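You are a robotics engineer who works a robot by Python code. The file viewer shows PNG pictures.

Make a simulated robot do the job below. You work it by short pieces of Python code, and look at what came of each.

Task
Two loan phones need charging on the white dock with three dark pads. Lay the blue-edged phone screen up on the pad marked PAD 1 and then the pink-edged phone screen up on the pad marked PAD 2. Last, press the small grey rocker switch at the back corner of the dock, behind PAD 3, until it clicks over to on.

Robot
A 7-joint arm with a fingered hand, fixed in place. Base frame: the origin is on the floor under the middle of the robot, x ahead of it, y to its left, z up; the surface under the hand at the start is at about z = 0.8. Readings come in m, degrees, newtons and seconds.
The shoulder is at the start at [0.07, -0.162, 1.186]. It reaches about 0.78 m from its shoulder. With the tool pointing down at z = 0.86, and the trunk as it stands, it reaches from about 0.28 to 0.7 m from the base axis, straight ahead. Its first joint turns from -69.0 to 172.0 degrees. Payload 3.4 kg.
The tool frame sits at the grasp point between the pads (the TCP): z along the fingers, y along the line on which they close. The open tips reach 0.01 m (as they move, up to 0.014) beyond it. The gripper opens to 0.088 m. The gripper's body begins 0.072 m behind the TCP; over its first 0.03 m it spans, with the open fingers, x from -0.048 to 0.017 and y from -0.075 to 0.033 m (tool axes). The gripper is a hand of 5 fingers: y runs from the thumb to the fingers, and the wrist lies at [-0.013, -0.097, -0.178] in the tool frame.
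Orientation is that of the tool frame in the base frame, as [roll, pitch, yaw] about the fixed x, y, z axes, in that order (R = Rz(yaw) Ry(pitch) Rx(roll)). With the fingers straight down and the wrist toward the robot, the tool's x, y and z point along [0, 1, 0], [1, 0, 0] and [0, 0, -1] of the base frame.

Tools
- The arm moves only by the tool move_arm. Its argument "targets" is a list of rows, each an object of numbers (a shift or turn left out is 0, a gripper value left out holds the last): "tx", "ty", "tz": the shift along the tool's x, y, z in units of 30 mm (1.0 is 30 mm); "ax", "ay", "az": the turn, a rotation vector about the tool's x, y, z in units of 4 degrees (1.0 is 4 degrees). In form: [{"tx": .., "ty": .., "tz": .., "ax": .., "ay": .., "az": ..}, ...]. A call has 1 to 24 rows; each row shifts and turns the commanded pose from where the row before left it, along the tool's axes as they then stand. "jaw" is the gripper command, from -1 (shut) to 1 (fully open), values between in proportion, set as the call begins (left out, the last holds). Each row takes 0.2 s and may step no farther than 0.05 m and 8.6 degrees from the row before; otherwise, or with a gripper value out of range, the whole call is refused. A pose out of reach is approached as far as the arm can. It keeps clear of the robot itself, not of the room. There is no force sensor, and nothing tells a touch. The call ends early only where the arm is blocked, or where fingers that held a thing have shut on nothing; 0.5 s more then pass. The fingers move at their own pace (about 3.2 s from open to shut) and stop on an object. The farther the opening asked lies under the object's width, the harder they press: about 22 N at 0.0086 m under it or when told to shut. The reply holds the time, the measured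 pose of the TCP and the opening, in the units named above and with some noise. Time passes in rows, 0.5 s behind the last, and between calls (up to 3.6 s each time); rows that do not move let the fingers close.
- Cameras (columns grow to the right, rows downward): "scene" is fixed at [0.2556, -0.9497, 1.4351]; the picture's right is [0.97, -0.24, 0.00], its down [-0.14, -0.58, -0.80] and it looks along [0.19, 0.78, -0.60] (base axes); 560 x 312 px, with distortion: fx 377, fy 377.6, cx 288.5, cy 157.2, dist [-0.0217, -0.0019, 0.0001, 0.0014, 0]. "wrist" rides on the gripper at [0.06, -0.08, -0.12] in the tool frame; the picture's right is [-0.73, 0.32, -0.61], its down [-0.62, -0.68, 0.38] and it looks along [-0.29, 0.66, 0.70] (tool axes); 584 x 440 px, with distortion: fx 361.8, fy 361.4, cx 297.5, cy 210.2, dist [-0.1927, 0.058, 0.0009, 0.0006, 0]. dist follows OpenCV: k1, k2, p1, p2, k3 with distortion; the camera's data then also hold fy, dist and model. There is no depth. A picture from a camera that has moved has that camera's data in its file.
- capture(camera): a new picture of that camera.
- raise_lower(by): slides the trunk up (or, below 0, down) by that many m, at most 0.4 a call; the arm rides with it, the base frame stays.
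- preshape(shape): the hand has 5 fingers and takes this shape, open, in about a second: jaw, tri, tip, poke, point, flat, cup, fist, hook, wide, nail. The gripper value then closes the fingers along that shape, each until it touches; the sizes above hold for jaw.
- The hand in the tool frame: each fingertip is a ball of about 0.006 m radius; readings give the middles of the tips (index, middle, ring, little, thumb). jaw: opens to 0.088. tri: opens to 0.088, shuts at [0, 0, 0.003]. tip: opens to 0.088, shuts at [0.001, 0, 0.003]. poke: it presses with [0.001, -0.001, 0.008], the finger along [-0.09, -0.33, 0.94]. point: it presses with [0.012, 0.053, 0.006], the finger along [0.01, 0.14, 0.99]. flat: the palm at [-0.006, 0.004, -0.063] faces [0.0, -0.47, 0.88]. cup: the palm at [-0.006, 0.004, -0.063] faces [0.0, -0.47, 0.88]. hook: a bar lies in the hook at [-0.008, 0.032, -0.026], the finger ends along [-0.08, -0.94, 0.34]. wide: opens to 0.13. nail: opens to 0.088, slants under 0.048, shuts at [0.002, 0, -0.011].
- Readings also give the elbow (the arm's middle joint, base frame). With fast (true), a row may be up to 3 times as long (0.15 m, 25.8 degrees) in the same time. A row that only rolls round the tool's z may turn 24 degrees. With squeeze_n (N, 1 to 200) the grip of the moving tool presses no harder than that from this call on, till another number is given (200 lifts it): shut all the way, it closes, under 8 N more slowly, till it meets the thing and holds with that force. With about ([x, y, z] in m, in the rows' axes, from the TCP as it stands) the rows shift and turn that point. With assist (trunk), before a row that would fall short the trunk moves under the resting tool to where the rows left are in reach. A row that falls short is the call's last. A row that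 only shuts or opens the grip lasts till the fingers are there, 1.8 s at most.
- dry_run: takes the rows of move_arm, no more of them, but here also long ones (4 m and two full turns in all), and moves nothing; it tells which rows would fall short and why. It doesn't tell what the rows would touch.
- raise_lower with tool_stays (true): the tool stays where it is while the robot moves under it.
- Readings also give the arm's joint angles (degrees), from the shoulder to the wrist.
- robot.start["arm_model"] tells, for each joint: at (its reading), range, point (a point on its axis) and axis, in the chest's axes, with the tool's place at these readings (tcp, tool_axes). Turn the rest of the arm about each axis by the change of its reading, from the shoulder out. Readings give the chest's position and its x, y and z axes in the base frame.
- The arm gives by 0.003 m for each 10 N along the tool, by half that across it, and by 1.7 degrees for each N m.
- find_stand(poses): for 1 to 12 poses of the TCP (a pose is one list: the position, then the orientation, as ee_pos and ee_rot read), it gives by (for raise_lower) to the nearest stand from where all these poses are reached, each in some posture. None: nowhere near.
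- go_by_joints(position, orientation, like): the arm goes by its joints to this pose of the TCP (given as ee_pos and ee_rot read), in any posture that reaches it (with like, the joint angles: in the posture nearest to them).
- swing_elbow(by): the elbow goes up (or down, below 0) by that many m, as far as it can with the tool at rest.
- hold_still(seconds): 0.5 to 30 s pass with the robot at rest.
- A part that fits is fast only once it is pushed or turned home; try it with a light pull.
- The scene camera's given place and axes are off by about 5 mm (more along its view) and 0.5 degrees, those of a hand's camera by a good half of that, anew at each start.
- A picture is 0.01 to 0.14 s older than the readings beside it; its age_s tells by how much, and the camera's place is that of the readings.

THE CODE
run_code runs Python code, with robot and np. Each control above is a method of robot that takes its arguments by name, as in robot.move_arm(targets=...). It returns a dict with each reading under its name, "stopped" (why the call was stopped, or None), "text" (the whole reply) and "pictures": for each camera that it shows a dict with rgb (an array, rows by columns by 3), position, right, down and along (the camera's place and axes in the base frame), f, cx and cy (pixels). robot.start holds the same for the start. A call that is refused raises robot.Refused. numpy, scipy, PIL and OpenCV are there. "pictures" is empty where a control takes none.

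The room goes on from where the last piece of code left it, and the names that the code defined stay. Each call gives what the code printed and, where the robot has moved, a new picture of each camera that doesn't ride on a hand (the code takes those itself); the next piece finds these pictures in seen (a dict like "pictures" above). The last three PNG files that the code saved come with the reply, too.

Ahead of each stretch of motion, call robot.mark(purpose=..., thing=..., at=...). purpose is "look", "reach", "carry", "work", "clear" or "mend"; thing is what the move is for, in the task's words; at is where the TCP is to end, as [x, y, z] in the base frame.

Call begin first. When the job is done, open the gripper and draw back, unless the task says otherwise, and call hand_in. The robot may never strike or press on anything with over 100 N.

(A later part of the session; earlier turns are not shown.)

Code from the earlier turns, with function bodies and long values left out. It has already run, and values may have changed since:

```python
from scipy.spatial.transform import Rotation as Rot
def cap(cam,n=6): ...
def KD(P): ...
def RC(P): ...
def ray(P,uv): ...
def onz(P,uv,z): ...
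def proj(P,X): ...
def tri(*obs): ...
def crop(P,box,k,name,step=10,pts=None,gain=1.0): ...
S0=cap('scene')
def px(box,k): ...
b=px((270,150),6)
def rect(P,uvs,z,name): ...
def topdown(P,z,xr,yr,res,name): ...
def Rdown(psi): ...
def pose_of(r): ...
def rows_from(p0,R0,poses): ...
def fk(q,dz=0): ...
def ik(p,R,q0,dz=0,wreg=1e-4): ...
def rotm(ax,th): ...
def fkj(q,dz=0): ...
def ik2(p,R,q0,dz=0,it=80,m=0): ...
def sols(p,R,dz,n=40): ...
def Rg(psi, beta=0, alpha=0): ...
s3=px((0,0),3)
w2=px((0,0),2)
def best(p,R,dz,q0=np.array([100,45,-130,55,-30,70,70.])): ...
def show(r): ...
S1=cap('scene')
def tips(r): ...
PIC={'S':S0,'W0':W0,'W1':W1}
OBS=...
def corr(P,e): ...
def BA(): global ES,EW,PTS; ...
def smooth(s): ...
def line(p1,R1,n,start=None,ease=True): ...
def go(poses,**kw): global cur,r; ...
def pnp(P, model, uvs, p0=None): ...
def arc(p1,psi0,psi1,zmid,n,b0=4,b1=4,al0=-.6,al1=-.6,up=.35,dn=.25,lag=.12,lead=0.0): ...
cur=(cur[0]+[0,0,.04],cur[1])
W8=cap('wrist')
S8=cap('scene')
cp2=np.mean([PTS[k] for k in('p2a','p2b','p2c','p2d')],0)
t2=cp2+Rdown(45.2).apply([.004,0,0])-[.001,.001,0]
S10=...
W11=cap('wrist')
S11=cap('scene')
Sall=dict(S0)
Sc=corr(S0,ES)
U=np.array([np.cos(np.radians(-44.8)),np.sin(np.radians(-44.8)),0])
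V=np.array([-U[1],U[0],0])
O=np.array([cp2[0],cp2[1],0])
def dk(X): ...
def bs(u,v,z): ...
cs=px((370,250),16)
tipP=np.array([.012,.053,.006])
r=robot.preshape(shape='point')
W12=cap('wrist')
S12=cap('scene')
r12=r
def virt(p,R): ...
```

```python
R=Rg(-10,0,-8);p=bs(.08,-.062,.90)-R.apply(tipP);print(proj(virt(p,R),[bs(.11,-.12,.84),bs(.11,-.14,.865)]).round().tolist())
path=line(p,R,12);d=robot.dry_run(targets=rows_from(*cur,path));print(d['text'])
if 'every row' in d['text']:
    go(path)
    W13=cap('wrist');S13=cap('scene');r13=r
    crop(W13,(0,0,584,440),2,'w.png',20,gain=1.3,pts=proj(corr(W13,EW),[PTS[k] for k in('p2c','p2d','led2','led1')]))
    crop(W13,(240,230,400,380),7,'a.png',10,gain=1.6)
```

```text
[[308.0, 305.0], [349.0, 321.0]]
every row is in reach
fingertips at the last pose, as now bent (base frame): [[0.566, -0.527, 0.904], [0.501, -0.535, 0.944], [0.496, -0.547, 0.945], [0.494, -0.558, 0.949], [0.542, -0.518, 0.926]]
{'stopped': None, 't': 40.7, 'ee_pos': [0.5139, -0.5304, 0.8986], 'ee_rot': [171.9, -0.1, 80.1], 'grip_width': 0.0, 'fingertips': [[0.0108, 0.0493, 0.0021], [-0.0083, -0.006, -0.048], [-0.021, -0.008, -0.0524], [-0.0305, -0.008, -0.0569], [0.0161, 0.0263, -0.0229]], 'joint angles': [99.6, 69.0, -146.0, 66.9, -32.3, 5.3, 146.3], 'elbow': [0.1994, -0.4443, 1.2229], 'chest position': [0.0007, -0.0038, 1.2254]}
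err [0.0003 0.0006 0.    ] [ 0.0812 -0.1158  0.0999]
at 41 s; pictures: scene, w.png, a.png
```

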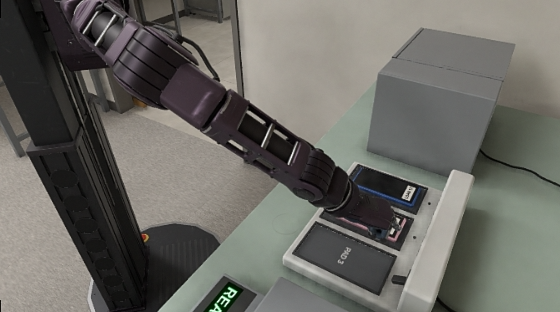

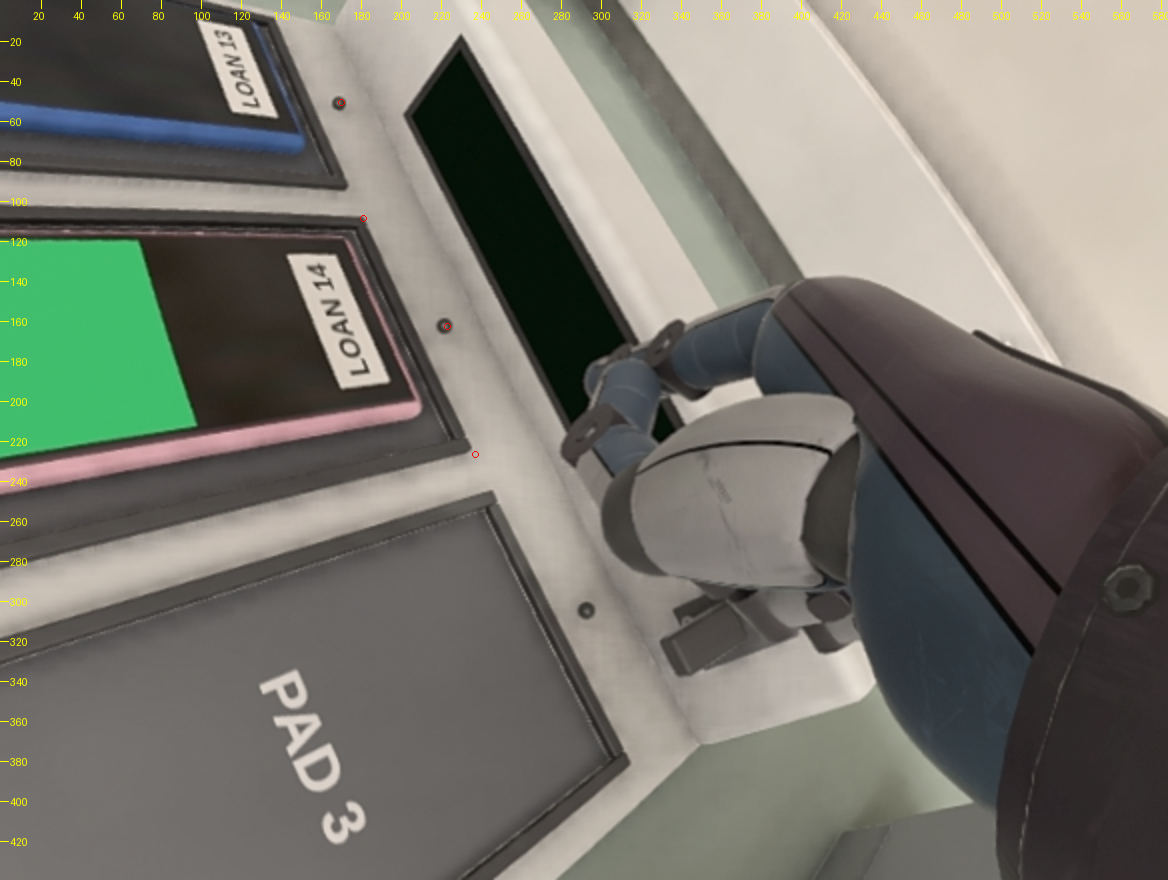

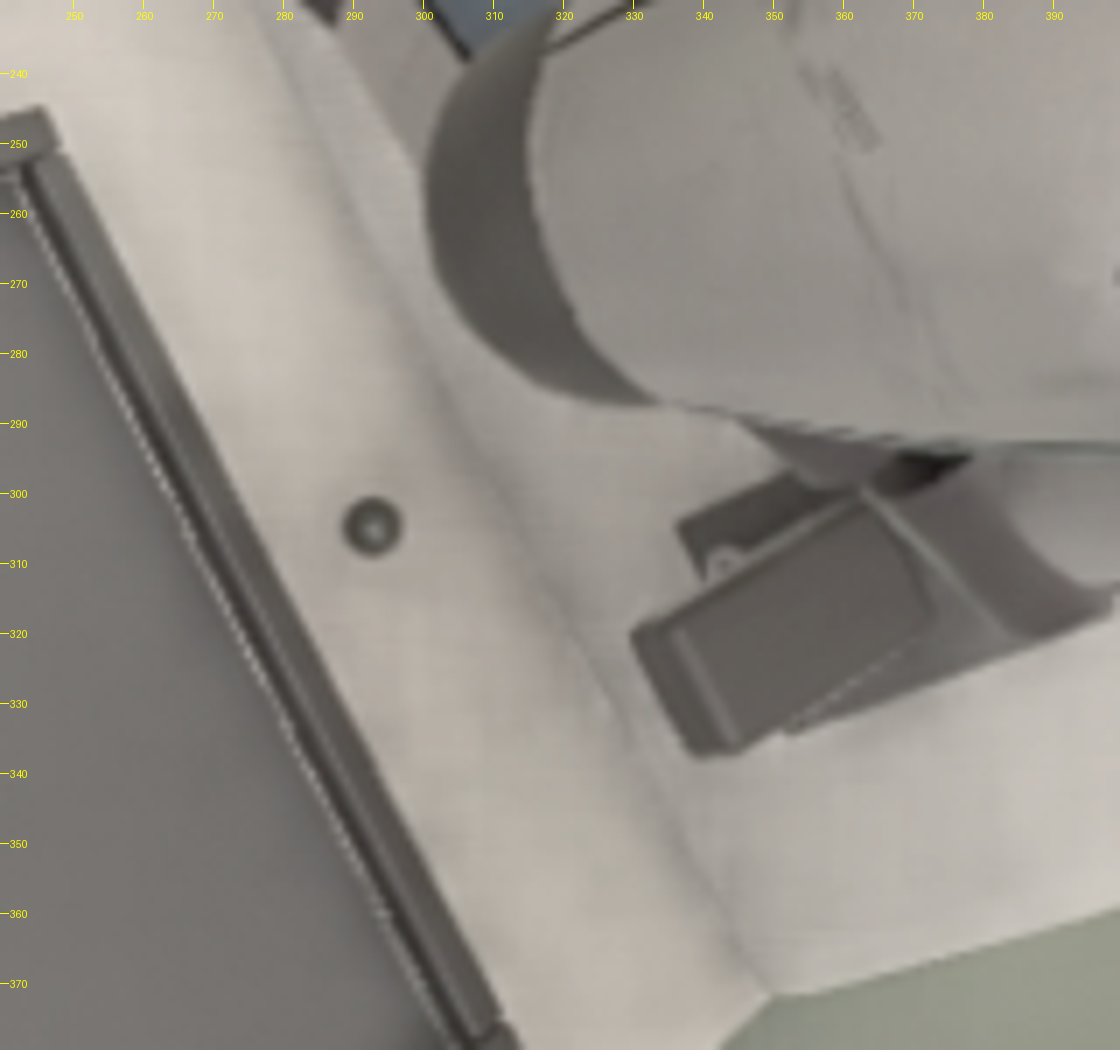

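```python
a13=px((240,230),7);PIC['W13']=W13
for n,uv in[('led1',w2(338,103)),('led2',w2(444,326))]:OBS[n][1].append(('W13',uv,.6))
OBS['p2d'][1].append(('W13',w2(364,219),1.))
OBS['p3d']=('pad',[('W13',a13(42,103),1.),('S',b(764,636),.6)])
import io,contextlib
with contextlib.redirect_stdout(io.StringIO()) as f_:BA()
print(f_.getvalue().splitlines()[0])
Sc=corr(S0,ES);Wc=corr(W13,EW)
print('led3',dk(onz(Wc,a13(372,526),PTS['led2'][2])),'led2',dk(PTS['led2']),'p3d',dk(PTS['p3d']))
for n,u,v in[('front+v',(677,630),(375,400)),('front-v',(738,742),(345,487)),('front-v low',(692,760),(365,540))]:
    X,e=tri((Wc,a13(*u)),(Sc,cs(*v)));print(n,dk(X),e)
def onplane(P,uv,n,d):
    o,dd=ray(P,uv);return o+dd*(d-(o-O)@n)/(dd@n)
print('wall foot',dk(onz(Wc,a13(770,995),.83)),dk(onz(Wc,a13(440,380),.83)))
for u in(.122,.124):print('plate',[dk(onplane(Wc,a13(*q),U,u)) for q in[(675,523),(790,738),(1010,645),(862,490)]],dk(onplane(Sc,cs(652,302),U,u)))
for v in(-.133,-.136,-.139):print(v,'+v edge',[dk(onplane(Wc,a13(*q),V,v)) for q in[(677,625),(862,495)]],[dk(onplane(Sc,cs(*q),V,v)) for q in[(375,400),(588,432)]])
for v in(-.146,-.149,-.152):print(v,'-v edge',[dk(onplane(Wc,a13(*q),V,v)) for q in[(740,752),(935,620)]],[dk(onplane(Sc,cs(*q),V,v)) for q in[(345,487),(565,512),(365,540),(545,562)]])
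crop(W13,(315,280,400,350),14,'a.png',5,gain=2)
```

```text
chi2 42.00440056346769 dof 88 ES [-0.0011 -0.0014  0.0101 -0.0063  0.0022  0.0039] EW [-0.0007 -0.0011 -0.0043 -0.0018  0.0005 -0.003 ]
led3 [ 0.1039 -0.1148  0.8328] led2 [0.1044 0.0001 0.8328] p3d [ 0.0896 -0.0647  0.8332]
front+v [ 0.0997 -0.1345  0.8642] [0.0002, 0.0002]
front-v [ 0.1006 -0.1461  0.8633] [0.0005, 0.0005]
front-v low [ 0.1037 -0.1463  0.8556] [0.0002, 0.0002]
wall foot [ 0.1262 -0.1775  0.83  ] [ 0.1254 -0.1052  0.83  ]
plate [array([ 0.122 , -0.1283,  0.8517]), array([ 0.122 , -0.1519,  0.8518]), array([ 0.122 , -0.1508,  0.8795]), array([ 0.122 , -0.1325,  0.8732])] [ 0.122  -0.1039  0.8611]
plate [array([ 0.124 , -0.1285,  0.8501]), array([ 0.124 , -0.1523,  0.8502]), array([ 0.124 , -0.1513,  0.8782]), array([ 0.124 , -0.1328,  0.8718])] [ 0.124  -0.1382  0.9026]
-0.133 +v edge [array([ 0.0935, -0.133 ,  0.8698]), array([ 0.1223, -0.133 ,  0.8727])] [array([ 0.0995, -0.133 ,  0.8619]), array([ 0.1215, -0.133 ,  0.872 ])]
-0.136 +v edge [array([ 0.1124, -0.136 ,  0.8539]), array([ 0.1445, -0.136 ,  0.8571])] [array([ 0.0998, -0.136 ,  0.8658]), array([ 0.1217, -0.136 ,  0.8758])]
-0.139 +v edge [array([ 0.1313, -0.139 ,  0.838 ]), array([ 0.1666, -0.139 ,  0.8415])] [array([ 0.1001, -0.139 ,  0.8696]), array([ 0.1219, -0.139 ,  0.8795])]
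-0.146 -v edge [array([ 0.0981, -0.146 ,  0.8655]), array([ 0.1211, -0.146 ,  0.8742])] [array([ 0.1003, -0.146 ,  0.8626]), array([ 0.1225, -0.146 ,  0.8744]), array([ 0.1038, -0.146 ,  0.8554]), array([ 0.1221, -0.146 ,  0.8651])]
-0.149 -v edge [array([ 0.1112, -0.149 ,  0.8545]), array([ 0.1358, -0.149 ,  0.8638])] [array([ 0.1007, -0.149 ,  0.8666]), array([ 0.1227, -0.149 ,  0.8783]), array([ 0.1041, -0.149 ,  0.8594]), array([ 0.1223, -0.149 ,  0.8691])]
-0.152 -v edge [array([ 0.1242, -0.152 ,  0.8435]), array([ 0.1506, -0.152 ,  0.8535])] [array([ 0.101 , -0.152 ,  0.8705]), array([ 0.1229, -0.152 ,  0.8822]), array([ 0.1045, -0.152 ,  0.8635]), array([ 0.1225, -0.152 ,  0.873 ])]
at 41 s; pictures: a.png
```

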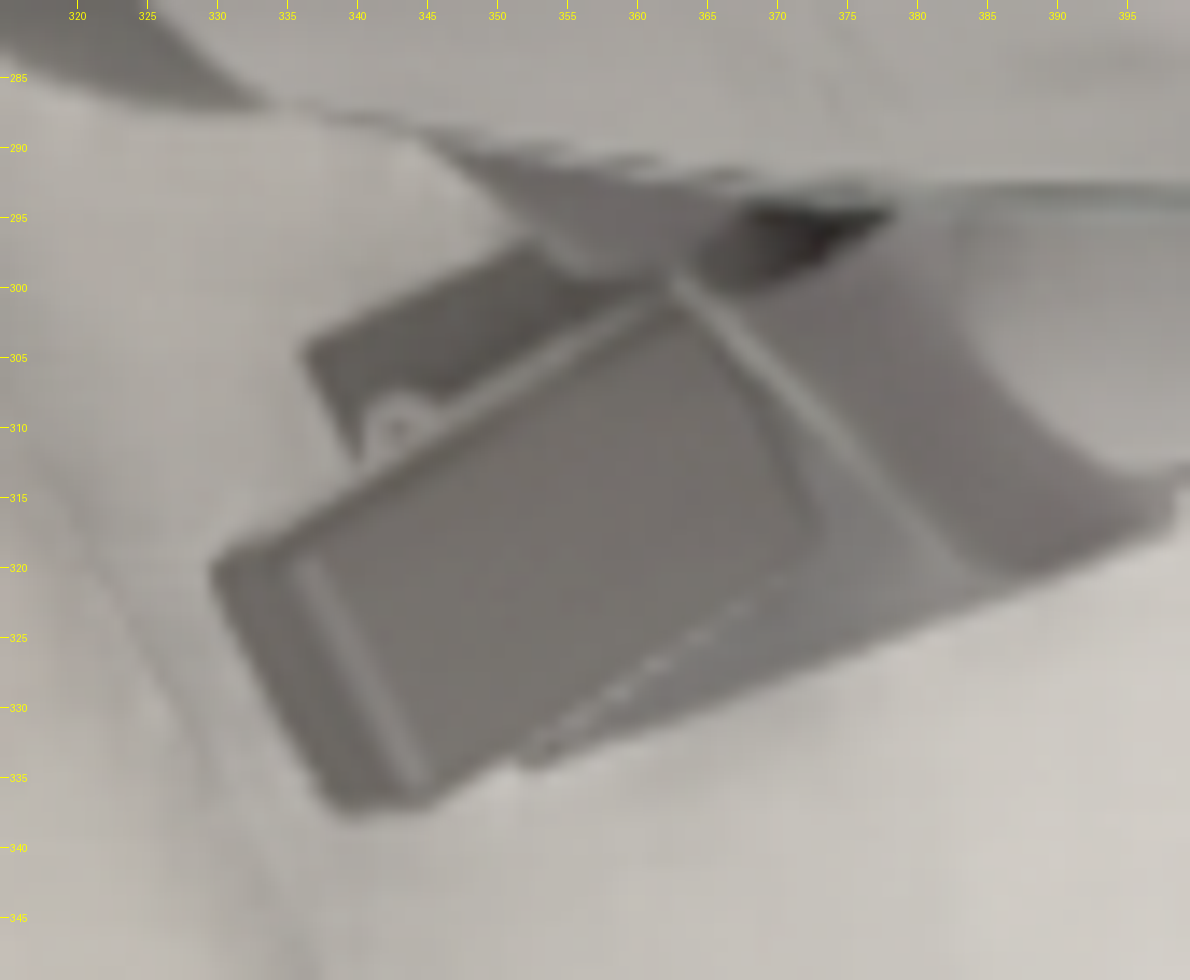

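```python
tipC=np.array(r['fingertips'][0]);ax7=np.array([0,.6026,.798]);wr=np.array([-.013,-.097,-.178])
def Rroll(psi,roll,al=-8):return Rg(psi,0,al)*Rot.from_rotvec(-ax7*np.radians(roll))
Rs=Rroll(-28,175);print('finger dir',dk(O+Rs.apply([.01,.14,.99])),'x',dk(O+Rs.apply([1,0,0])))
axp=wr+ax7*.23
pe=bs(.078,-.140,.853)-Rs.apply(tipC)
A0=cur[0]+cur[1].apply(axp);A1=pe+Rs.apply(axp)
w_=np.r_[.35,.7,np.ones(20),.7,.35];sr=np.cumsum(w_)/w_.sum()
path=[]
for i,s in enumerate(sr):
    h=smooth((i+1)/24);R=Rroll(-10-18*smooth(min(1,(i+1)/18)),175*s);A=A0+(A1-A0)*h;A[2]=A0[2]+(A1[2]-A0[2])*smooth(max(0,(i-7)/16));A=A-U*.012*np.sin(np.pi*h)
    path.append((A-R.apply(axp),R))
q=np.array(r['joint angles'])
for i,(p,R) in enumerate(path):
    q,e,el=ik2(p,R,q,.039)
    if i%2:print(i,'tip',dk(p+R.apply(tipC)).round(3),'cam',dk(p+R.apply([.06,-.08,-.12])).round(3),'little',dk(p+R.apply([-.045,.01,-.02])).round(3),'thumb',dk(p+R.apply([.02,-.02,-.03])).round(3),q.round(),round(e,4))
rows=rows_from(*cur,path);print(max(4*np.linalg.norm([w['ax'],w['ay'],w['az']]) for w in rows))
print(robot.dry_run(targets=rows)['text'])
```

```text
finger dir [ 0.9337  0.2273 -0.2764] x [ 0.2289 -0.9715 -0.0618]
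1 tip [ 0.074 -0.066  0.901] cam [-0.075 -0.114  0.999] little [ 0.077 -0.135  0.923] thumb [ 0.011 -0.105  0.922] [  98.   69. -144.   66.  -36.    5.  142.] 0.0
3 tip [ 0.068 -0.07   0.896] cam [-0.082 -0.127  0.986] little [ 0.078 -0.132  0.93 ] thumb [ 0.009 -0.115  0.918] [ 100.   69. -147.   68.  -59.    4.  150.] 0.0002
5 tip [ 0.062 -0.075  0.891] cam [-0.088 -0.141  0.977] little [ 0.077 -0.129  0.936] thumb [ 0.008 -0.125  0.915] [  87.   75. -124.   71. -104.   12.  172.] 0.0002
7 tip [ 0.057 -0.082  0.887] cam [-0.091 -0.155  0.97 ] little [ 0.074 -0.125  0.942] thumb [ 0.008 -0.135  0.915] [  85.   76. -121.   74. -120.   15.  172.] 0.0
9 tip [ 0.053 -0.091  0.882] cam [-0.091 -0.169  0.966] little [ 0.071 -0.12   0.944] thumb [ 0.009 -0.145  0.915] [  86.   76. -121.   77. -130.   18.  168.] 0.0
11 tip [ 0.051 -0.1    0.875] cam [-0.087 -0.184  0.963] little [ 0.068 -0.115  0.943] thumb [ 0.013 -0.153  0.915] [  86.   76. -123.   78. -137.   20.  162.] 0.0
13 tip [ 0.053 -0.109  0.868] cam [-0.079 -0.197  0.963] little [ 0.066 -0.109  0.939] thumb [ 0.019 -0.16   0.915] [  87.   75. -125.   78. -142.   21.  154.] 0.0
15 tip [ 0.056 -0.118  0.861] cam [-0.067 -0.209  0.965] little [ 0.064 -0.104  0.931] thumb [ 0.028 -0.165  0.916] [  88.   73. -129.   77. -146.   21.  145.] 0.0
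17 tip [ 0.062 -0.127  0.856] cam [-0.05  -0.219  0.97 ] little [ 0.061 -0.099  0.922] thumb [ 0.038 -0.167  0.917] [  89.   72. -133.   75. -149.   19.  135.] 0.0
19 tip [ 0.068 -0.134  0.853] cam [-0.033 -0.224  0.978] little [ 0.058 -0.095  0.912] thumb [ 0.048 -0.167  0.919] [  91.   70. -138.   74. -153.   17.  126.] 0.0
21 tip [ 0.075 -0.138  0.852] cam [-0.016 -0.223  0.989] little [ 0.053 -0.093  0.903] thumb [ 0.056 -0.162  0.923] [  92.   68. -142.   72. -157.   16.  118.] 0.0
23 tip [ 0.078 -0.14   0.853] cam [-0.009 -0.22   0.995] little [ 0.05  -0.092  0.898] thumb [ 0.06  -0.158  0.925] [  93.   67. -145.   72. -160.   15.  114.] 0.0
7.918277891182089
every row is in reach
fingertips at the last pose, as now bent (base frame): [[0.513, -0.581, 0.854], [0.485, -0.546, 0.917], [0.489, -0.533, 0.92], [0.49, -0.522, 0.921], [0.492, -0.575, 0.88]]
at 41 s; pictures: scene
```

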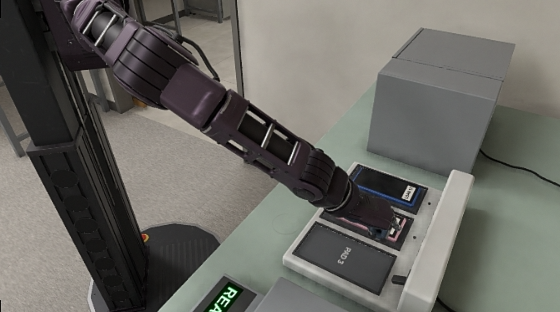

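```python
def tp(u,v,z):return (bs(u,v,z)-Rs.apply(tipC),Rs)
full=path[1::2]+[tp(.09,-.14,.845),tp(.106,-.14,.845),tp(.106,-.14,.867),tp(.07,-.14,.87),tp(.02,-.12,.97)]
print(robot.dry_run(targets=rows_from(*cur,full))['text'])
for m,q,el in sols(*tp(.106,-.14,.85),.039):print(round(m),q.round(),el.round(2))
```

```text
every row is in reach
fingertips at the last pose, as now bent (base frame): [[0.486, -0.526, 0.971], [0.458, -0.491, 1.034], [0.462, -0.478, 1.037], [0.464, -0.467, 1.038], [0.465, -0.52, 0.997]]
32 [ 71.  16. 111.  60. -32. -49. 105.] [ 0.34 -0.27  1.12]
29 [  33.   64.  -44.   60.   52.  -30. -143.] [ 0.17 -0.43  1.11]
23 [ 77.  19. 122.  60. 141.  44. -84.] [ 0.34 -0.29  1.15]
21 [  79.   66. -126.   60.   49.  -12. -102.] [ 0.21 -0.44  1.18]
20 [  21.   46.    5.   60. -144.   47.   10.] [ 0.17 -0.38  1.04]
9 [ 30.  27.  40.  60.  15. -57. 163.] [ 0.22 -0.32  1.01]
1 [  21.   45.    7.   60.   35.  -47. -171.] [ 0.17 -0.38  1.03]
at 41 s; pictures: scene
```

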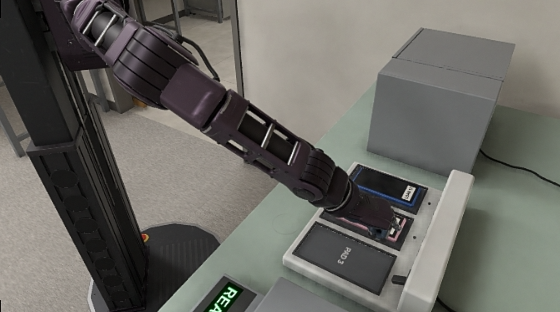

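```python
robot.mark(purpose='reach',thing='small grey rocker switch',at=[float(x) for x in tp(.106,-.14,.845)[0]])
go(path);print([dk(t) for t in tips(r)])
W14=cap('wrist');S14=cap('scene');r14=r
SW=[bs(.1,-.134,.8637),bs(.1,-.146,.8637),bs(.1037,-.146,.8556),bs(.1037,-.134,.8556)]
crop(W14,(0,0,584,440),2,'w.png',20,gain=1.3,pts=proj(corr(W14,EW),SW))
crop(S14,(320,212,440,312),9,'b.png',5,gain=1.5,pts=proj(corr(S14,ES),np.r_[SW,tips(r)]))
```

```text
{'stopped': None, 't': 46.2, 'ee_pos': [0.5203, -0.5759, 0.9032], 'ee_rot': [-98.1, 3.5, -121.6], 'grip_width': 0.0, 'fingertips': [[0.0108, 0.0493, 0.0021], [-0.0083, -0.006, -0.048], [-0.021, -0.008, -0.0524], [-0.0305, -0.008, -0.0569], [0.0161, 0.0263, -0.0229]], 'joint angles': [77.6, 72.9, -118.1, 73.4, -146.1, 20.3, 87.8], 'elbow': [0.1798, -0.4485, 1.1886], 'chest position': [0.0007, -0.0037, 1.2255]}
err [0.0003 0.0024 0.0005] [ 0.0204  0.1118 -0.0527]
[array([ 0.0764, -0.1381,  0.8535]), array([ 0.0322, -0.1328,  0.9164]), array([ 0.0254, -0.1215,  0.9198]), array([ 0.0189, -0.1133,  0.921 ]), array([ 0.0571, -0.1497,  0.8794])]
at 46 s; pictures: scene, w.png, b.png
```

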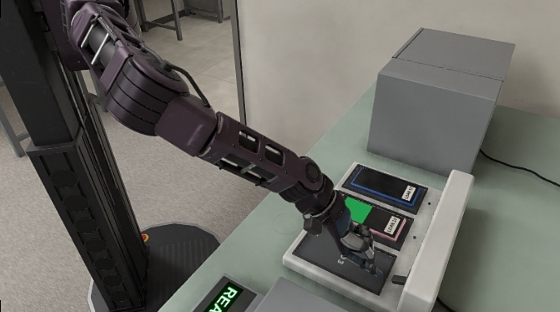

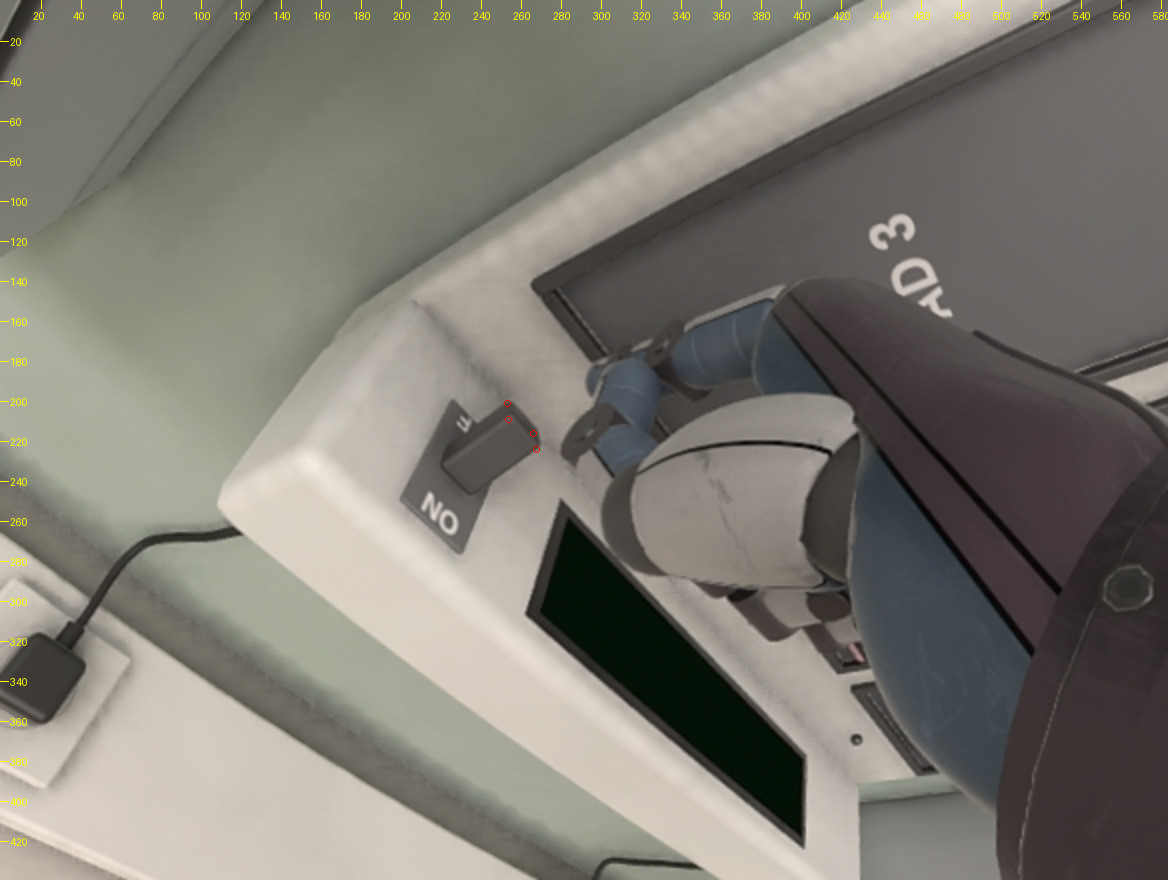

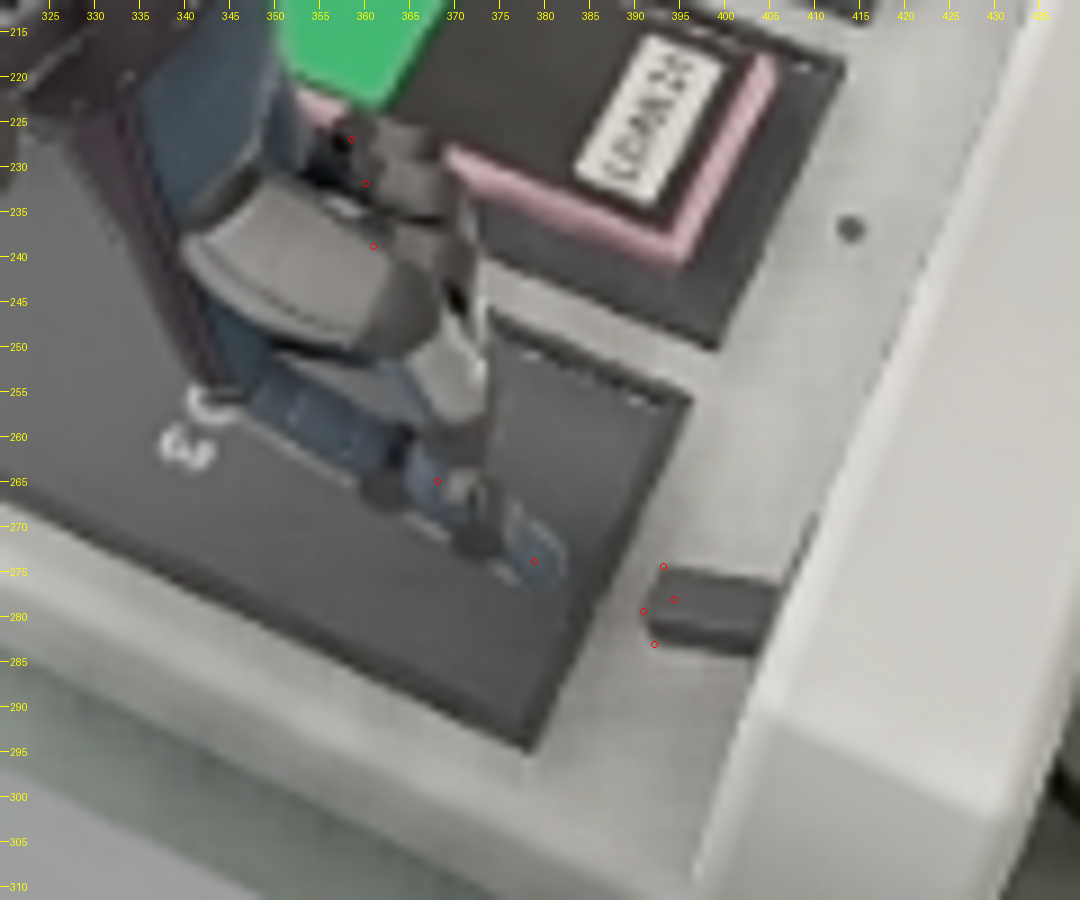

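```python
vv=-.1415
go([tp(.081,-.1405,.850),tp(.087,vv,.846),tp(.095,vv,.8448),tp(.103,vv,.8448),tp(.107,vv,.8455)]);print(dk(tips(r)[0]))
robot.mark(purpose='work',thing='small grey rocker switch',at=[float(x) for x in tp(.106,vv,.865)[0]])
go([tp(.107,vv,.848),tp(.107,vv,.852),tp(.1065,vv,.856),tp(.106,vv,.860),tp(.106,vv,.863),tp(.106,vv,.865)]);print(dk(tips(r)[0]))
W15=cap('wrist');S15=cap('scene')
crop(W15,(0,0,584,440),2,'w.png',20,gain=1.3,pts=proj(corr(W15,EW),SW))
crop(S15,(320,212,440,312),9,'b.png',5,gain=1.5,pts=proj(corr(S15,ES),SW))
```

```text
{'stopped': None, 't': 47.6, 'ee_pos': [0.5409, -0.5985, 0.8968], 'ee_rot': [-98.1, 3.7, -121.4], 'grip_width': 0.0, 'fingertips': [[0.0106, 0.0494, 0.002], [-0.0083, -0.006, -0.048], [-0.021, -0.008, -0.0524], [-0.0305, -0.008, -0.0569], [0.0161, 0.0263, -0.0229]], 'joint angles': [79.5, 66.0, -126.0, 60.0, -131.9, 11.6, 79.9], 'elbow': [0.2109, -0.4359, 1.1805], 'chest position': [0.0006, -0.0036, 1.2255]}
err [0.0014 0.0013 0.0016] [0.1908 0.0074 0.1475]
[ 0.1068 -0.1393  0.847 ]
{'stopped': None, 't': 49.3, 'ee_pos': [0.5398, -0.5974, 0.9172], 'ee_rot': [-98.1, 3.7, -121.7], 'grip_width': 0.0802, 'fingertips': [[0.0121, 0.0512, 0.0015], [-0.0083, -0.006, -0.048], [-0.021, -0.008, -0.0524], [-0.0305, -0.008, -0.0569], [0.0161, 0.0263, -0.0229]], 'joint angles': [81.5, 69.2, -122.5, 63.9, -127.2, 15.4, 71.4], 'elbow': [0.1987, -0.442, 1.191], 'chest position': [0.0015, -0.0036, 1.2268]}
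err [0.001  0.0017 0.0025] [ 0.1908  0.0069 -0.1525]
[ 0.1048 -0.1408  0.8656]
at 49 s; pictures: scene, w.png, b.png
```

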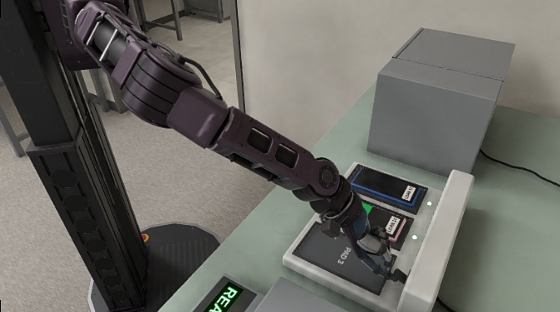

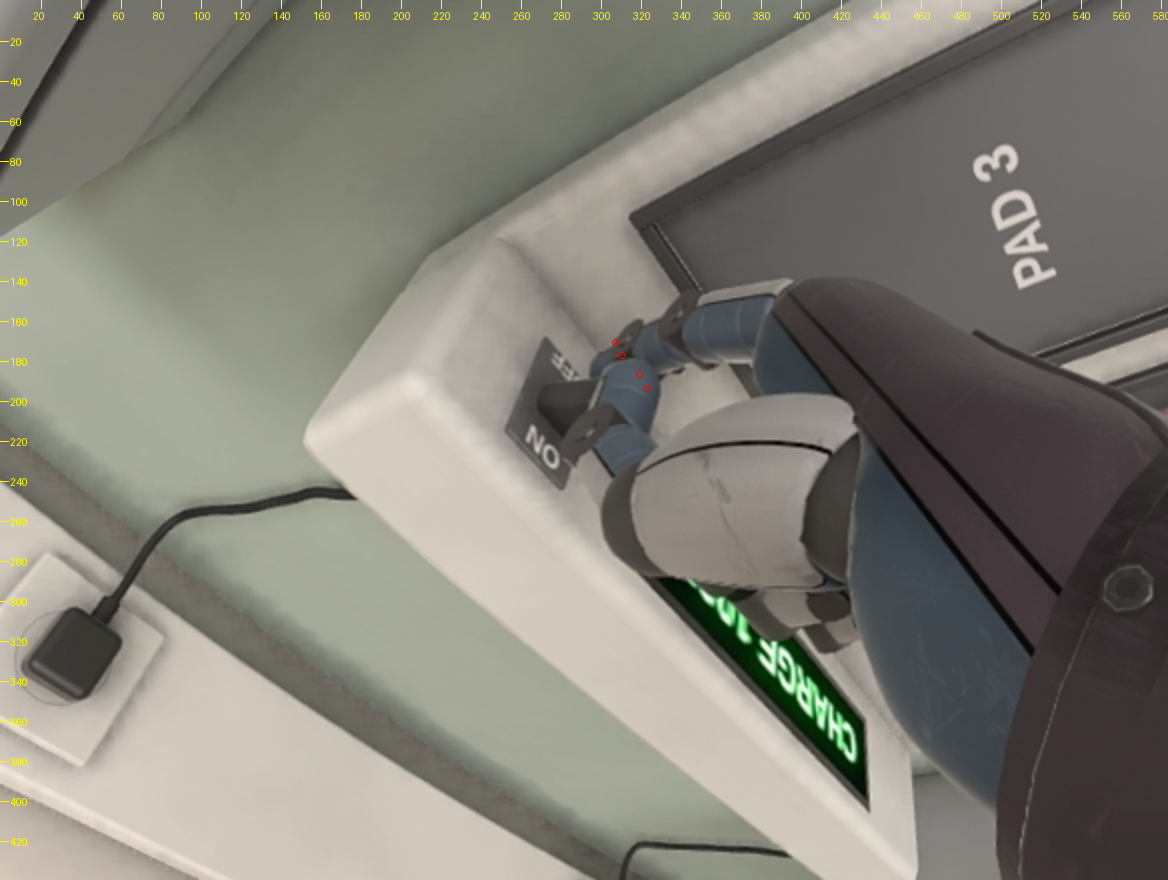

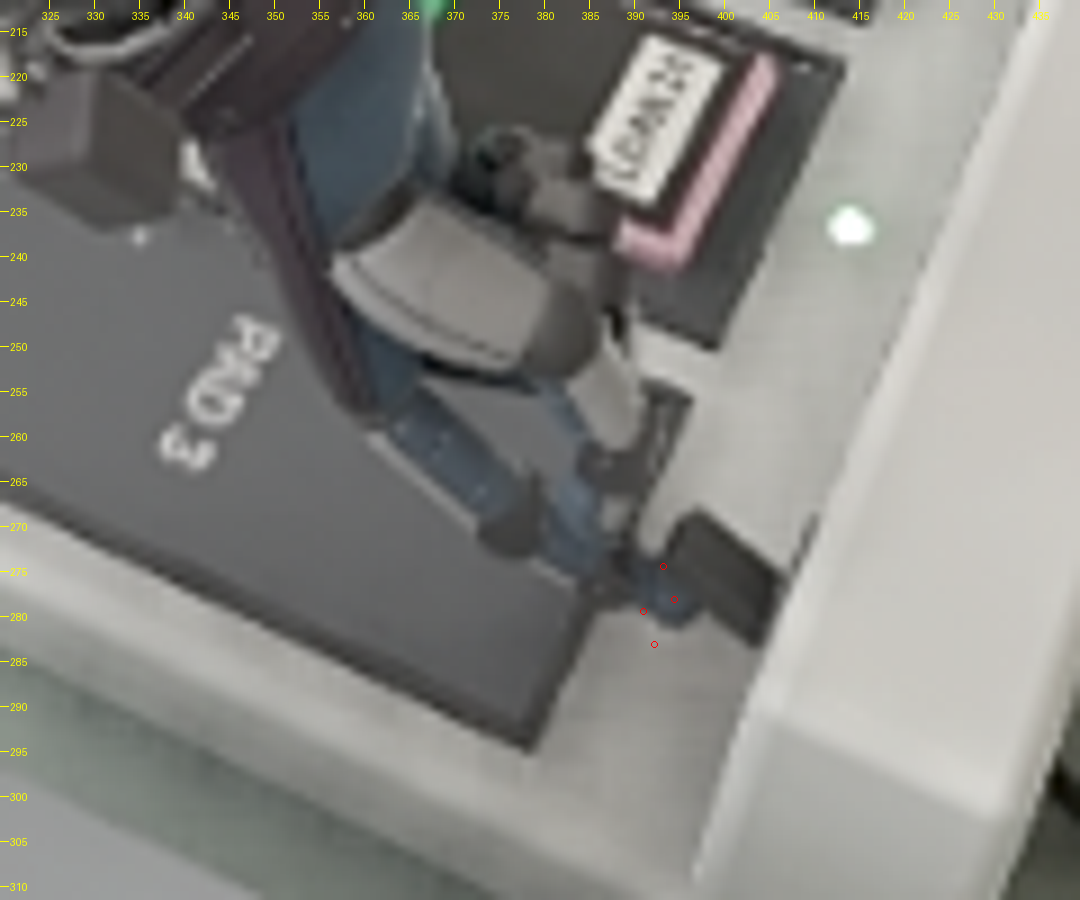

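```python
ctrl=np.array([[.106,vv,.865],[.05,vv,.865],[.02,-.13,.90],[-.03,-.11,.98]])
path=[]
for i in range(1,12):
    s=smooth(i/11);path.append(tp(*((1-s)**3*ctrl[0]+3*(1-s)**2*s*ctrl[1]+3*(1-s)*s*s*ctrl[2]+s**3*ctrl[3])))
d=robot.dry_run(targets=rows_from(*cur,path));print(d['text'])
if 'every row' in d['text']:
    robot.mark(purpose='clear',thing='small grey rocker switch',at=[float(x) for x in path[-1][0]])
    go(path);r=robot.preshape(shape='jaw');show(r)
    W16=cap('wrist');S16=cap('scene')
    crop(W16,(0,0,584,440),2,'w.png',20,gain=1.2)
    crop(S16,(270,150,490,312),6,'b.png',pts=proj(corr(S16,ES),[PTS[k] for k in('p1a','p1d','p2c','p3b','p3d')]))
```

```text
every row is in reach
fingertips at the last pose, as now bent (base frame): [[0.456, -0.483, 0.98], [0.43, -0.448, 1.044], [0.433, -0.436, 1.047], [0.435, -0.425, 1.048], [0.437, -0.477, 1.007]]
{'stopped': None, 't': 52.6, 'ee_pos': [0.4667, -0.4791, 1.0317], 'ee_rot': [-98.2, 3.7, -121.6], 'grip_width': 0.0802, 'fingertips': [[0.0123, 0.0516, -0.0001], [-0.0083, -0.006, -0.048], [-0.021, -0.008, -0.0524], [-0.0305, -0.008, -0.0569], [0.0161, 0.0263, -0.0229]], 'joint angles': [87.2, 91.3, -102.3, 116.0, -140.9, 54.9, 77.9], 'elbow': [0.0903, -0.4729, 1.2169], 'chest position': [0.001, -0.0035, 1.2267]}
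err [0.0022 0.0018 0.002 ] [ 0.2431  0.0921 -0.0462]
{'stopped': None, 't': 53.5, 'ee_pos': [0.4666, -0.4791, 1.0317], 'ee_rot': [-98.1, 3.7, -121.6], 'grip_width': 0.0796, 'fingertips': [[0.0052, 0.0484, 0.0016], [-0.01, 0.0458, 0.0042], [-0.0237, 0.0409, 0.0023], [-0.0362, 0.0418, -0.0121], [0.0014, -0.0471, 0.0019]], 'joint angles': [87.2, 91.3, -102.3, 116.0, -140.9, 54.9, 77.9], 'elbow': [0.0903, -0.4729, 1.2169], 'chest position': [0.001, -0.0035, 1.2267]}
at 54 s; pictures: scene, w.png, b.png
```

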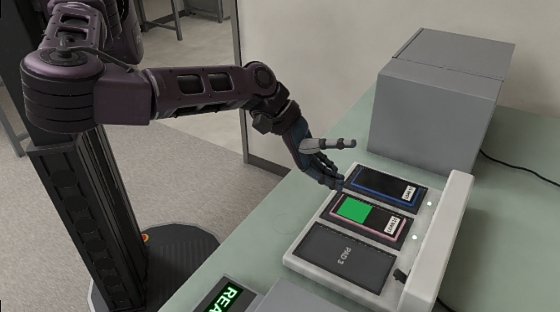

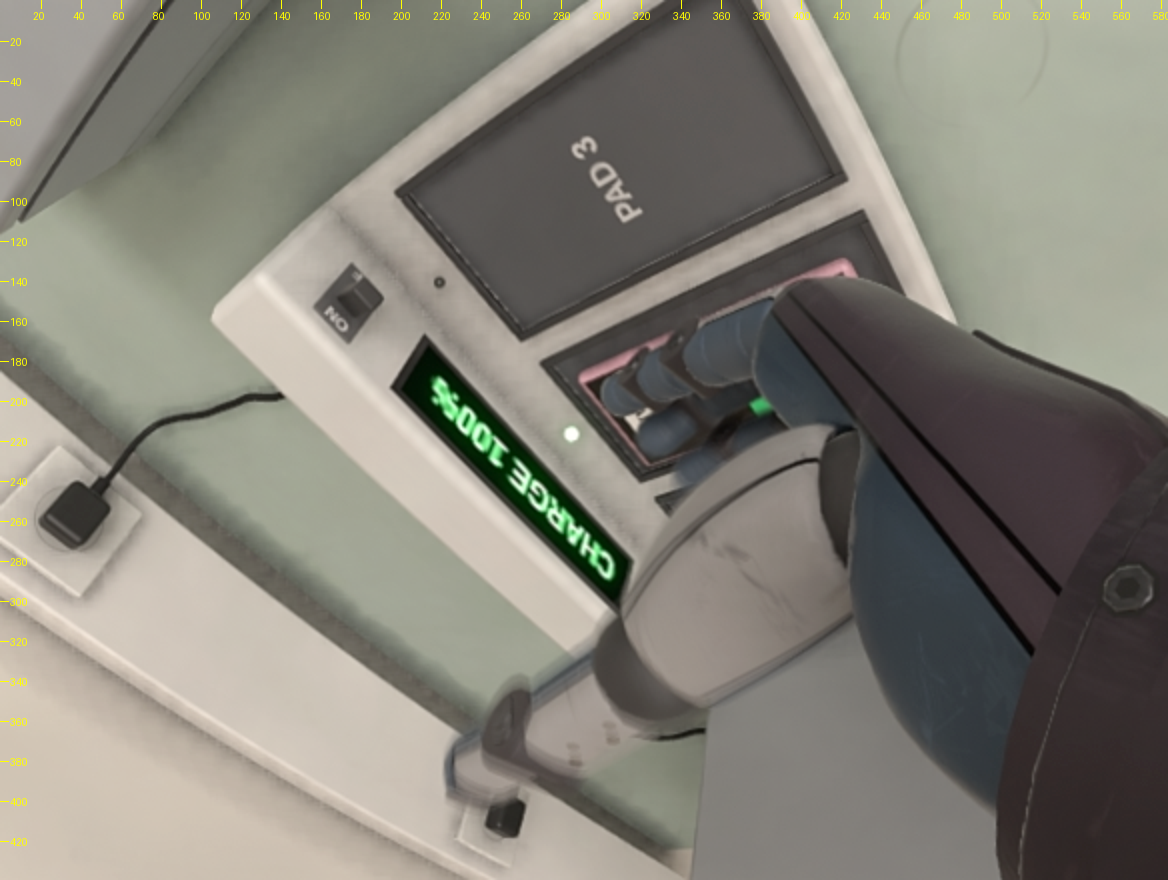

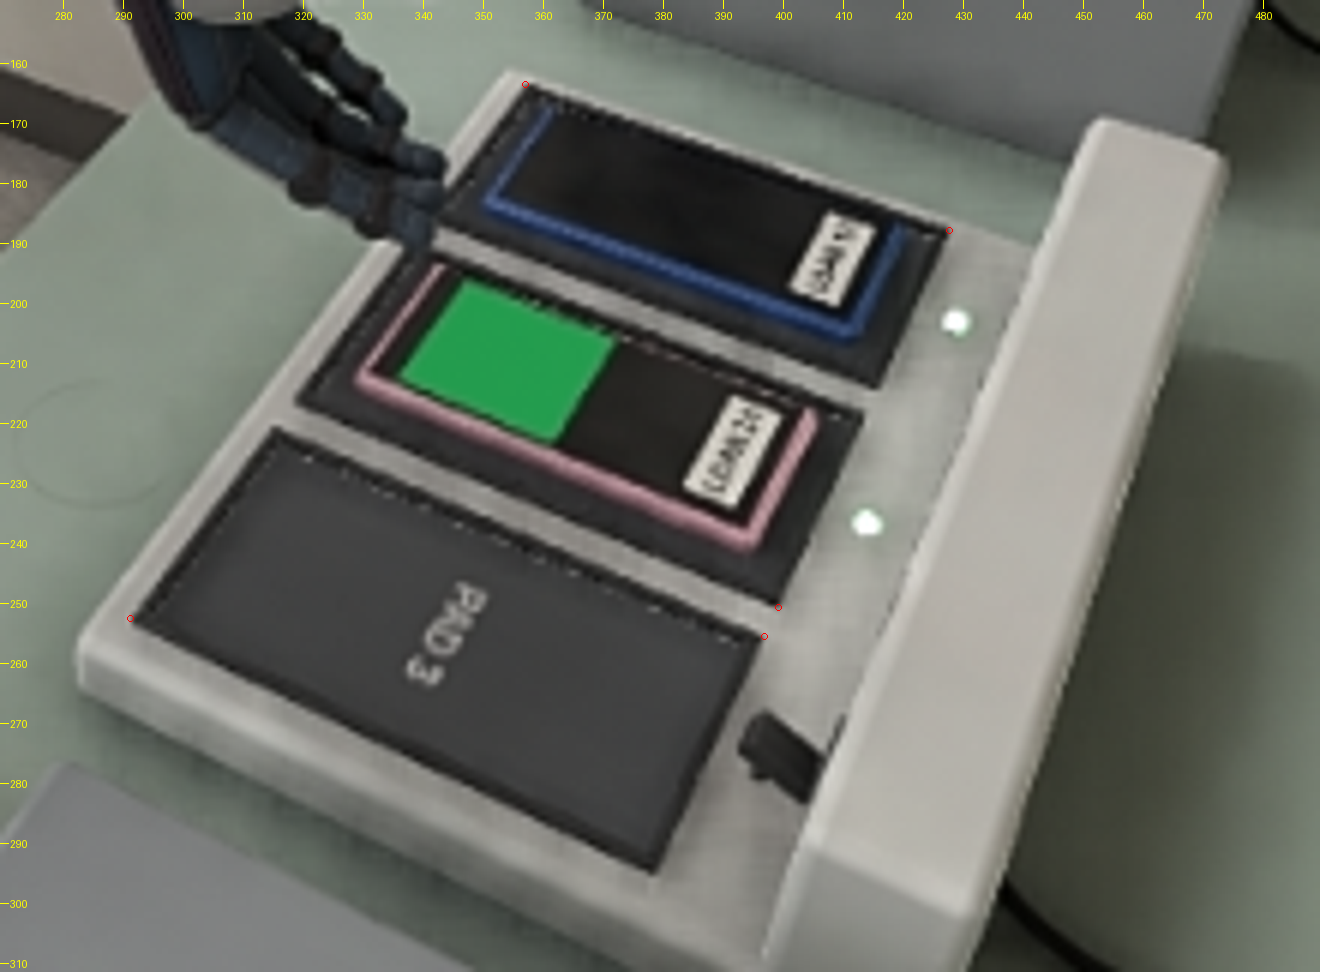

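Request:
hand_in()

```text
Handed in.
```

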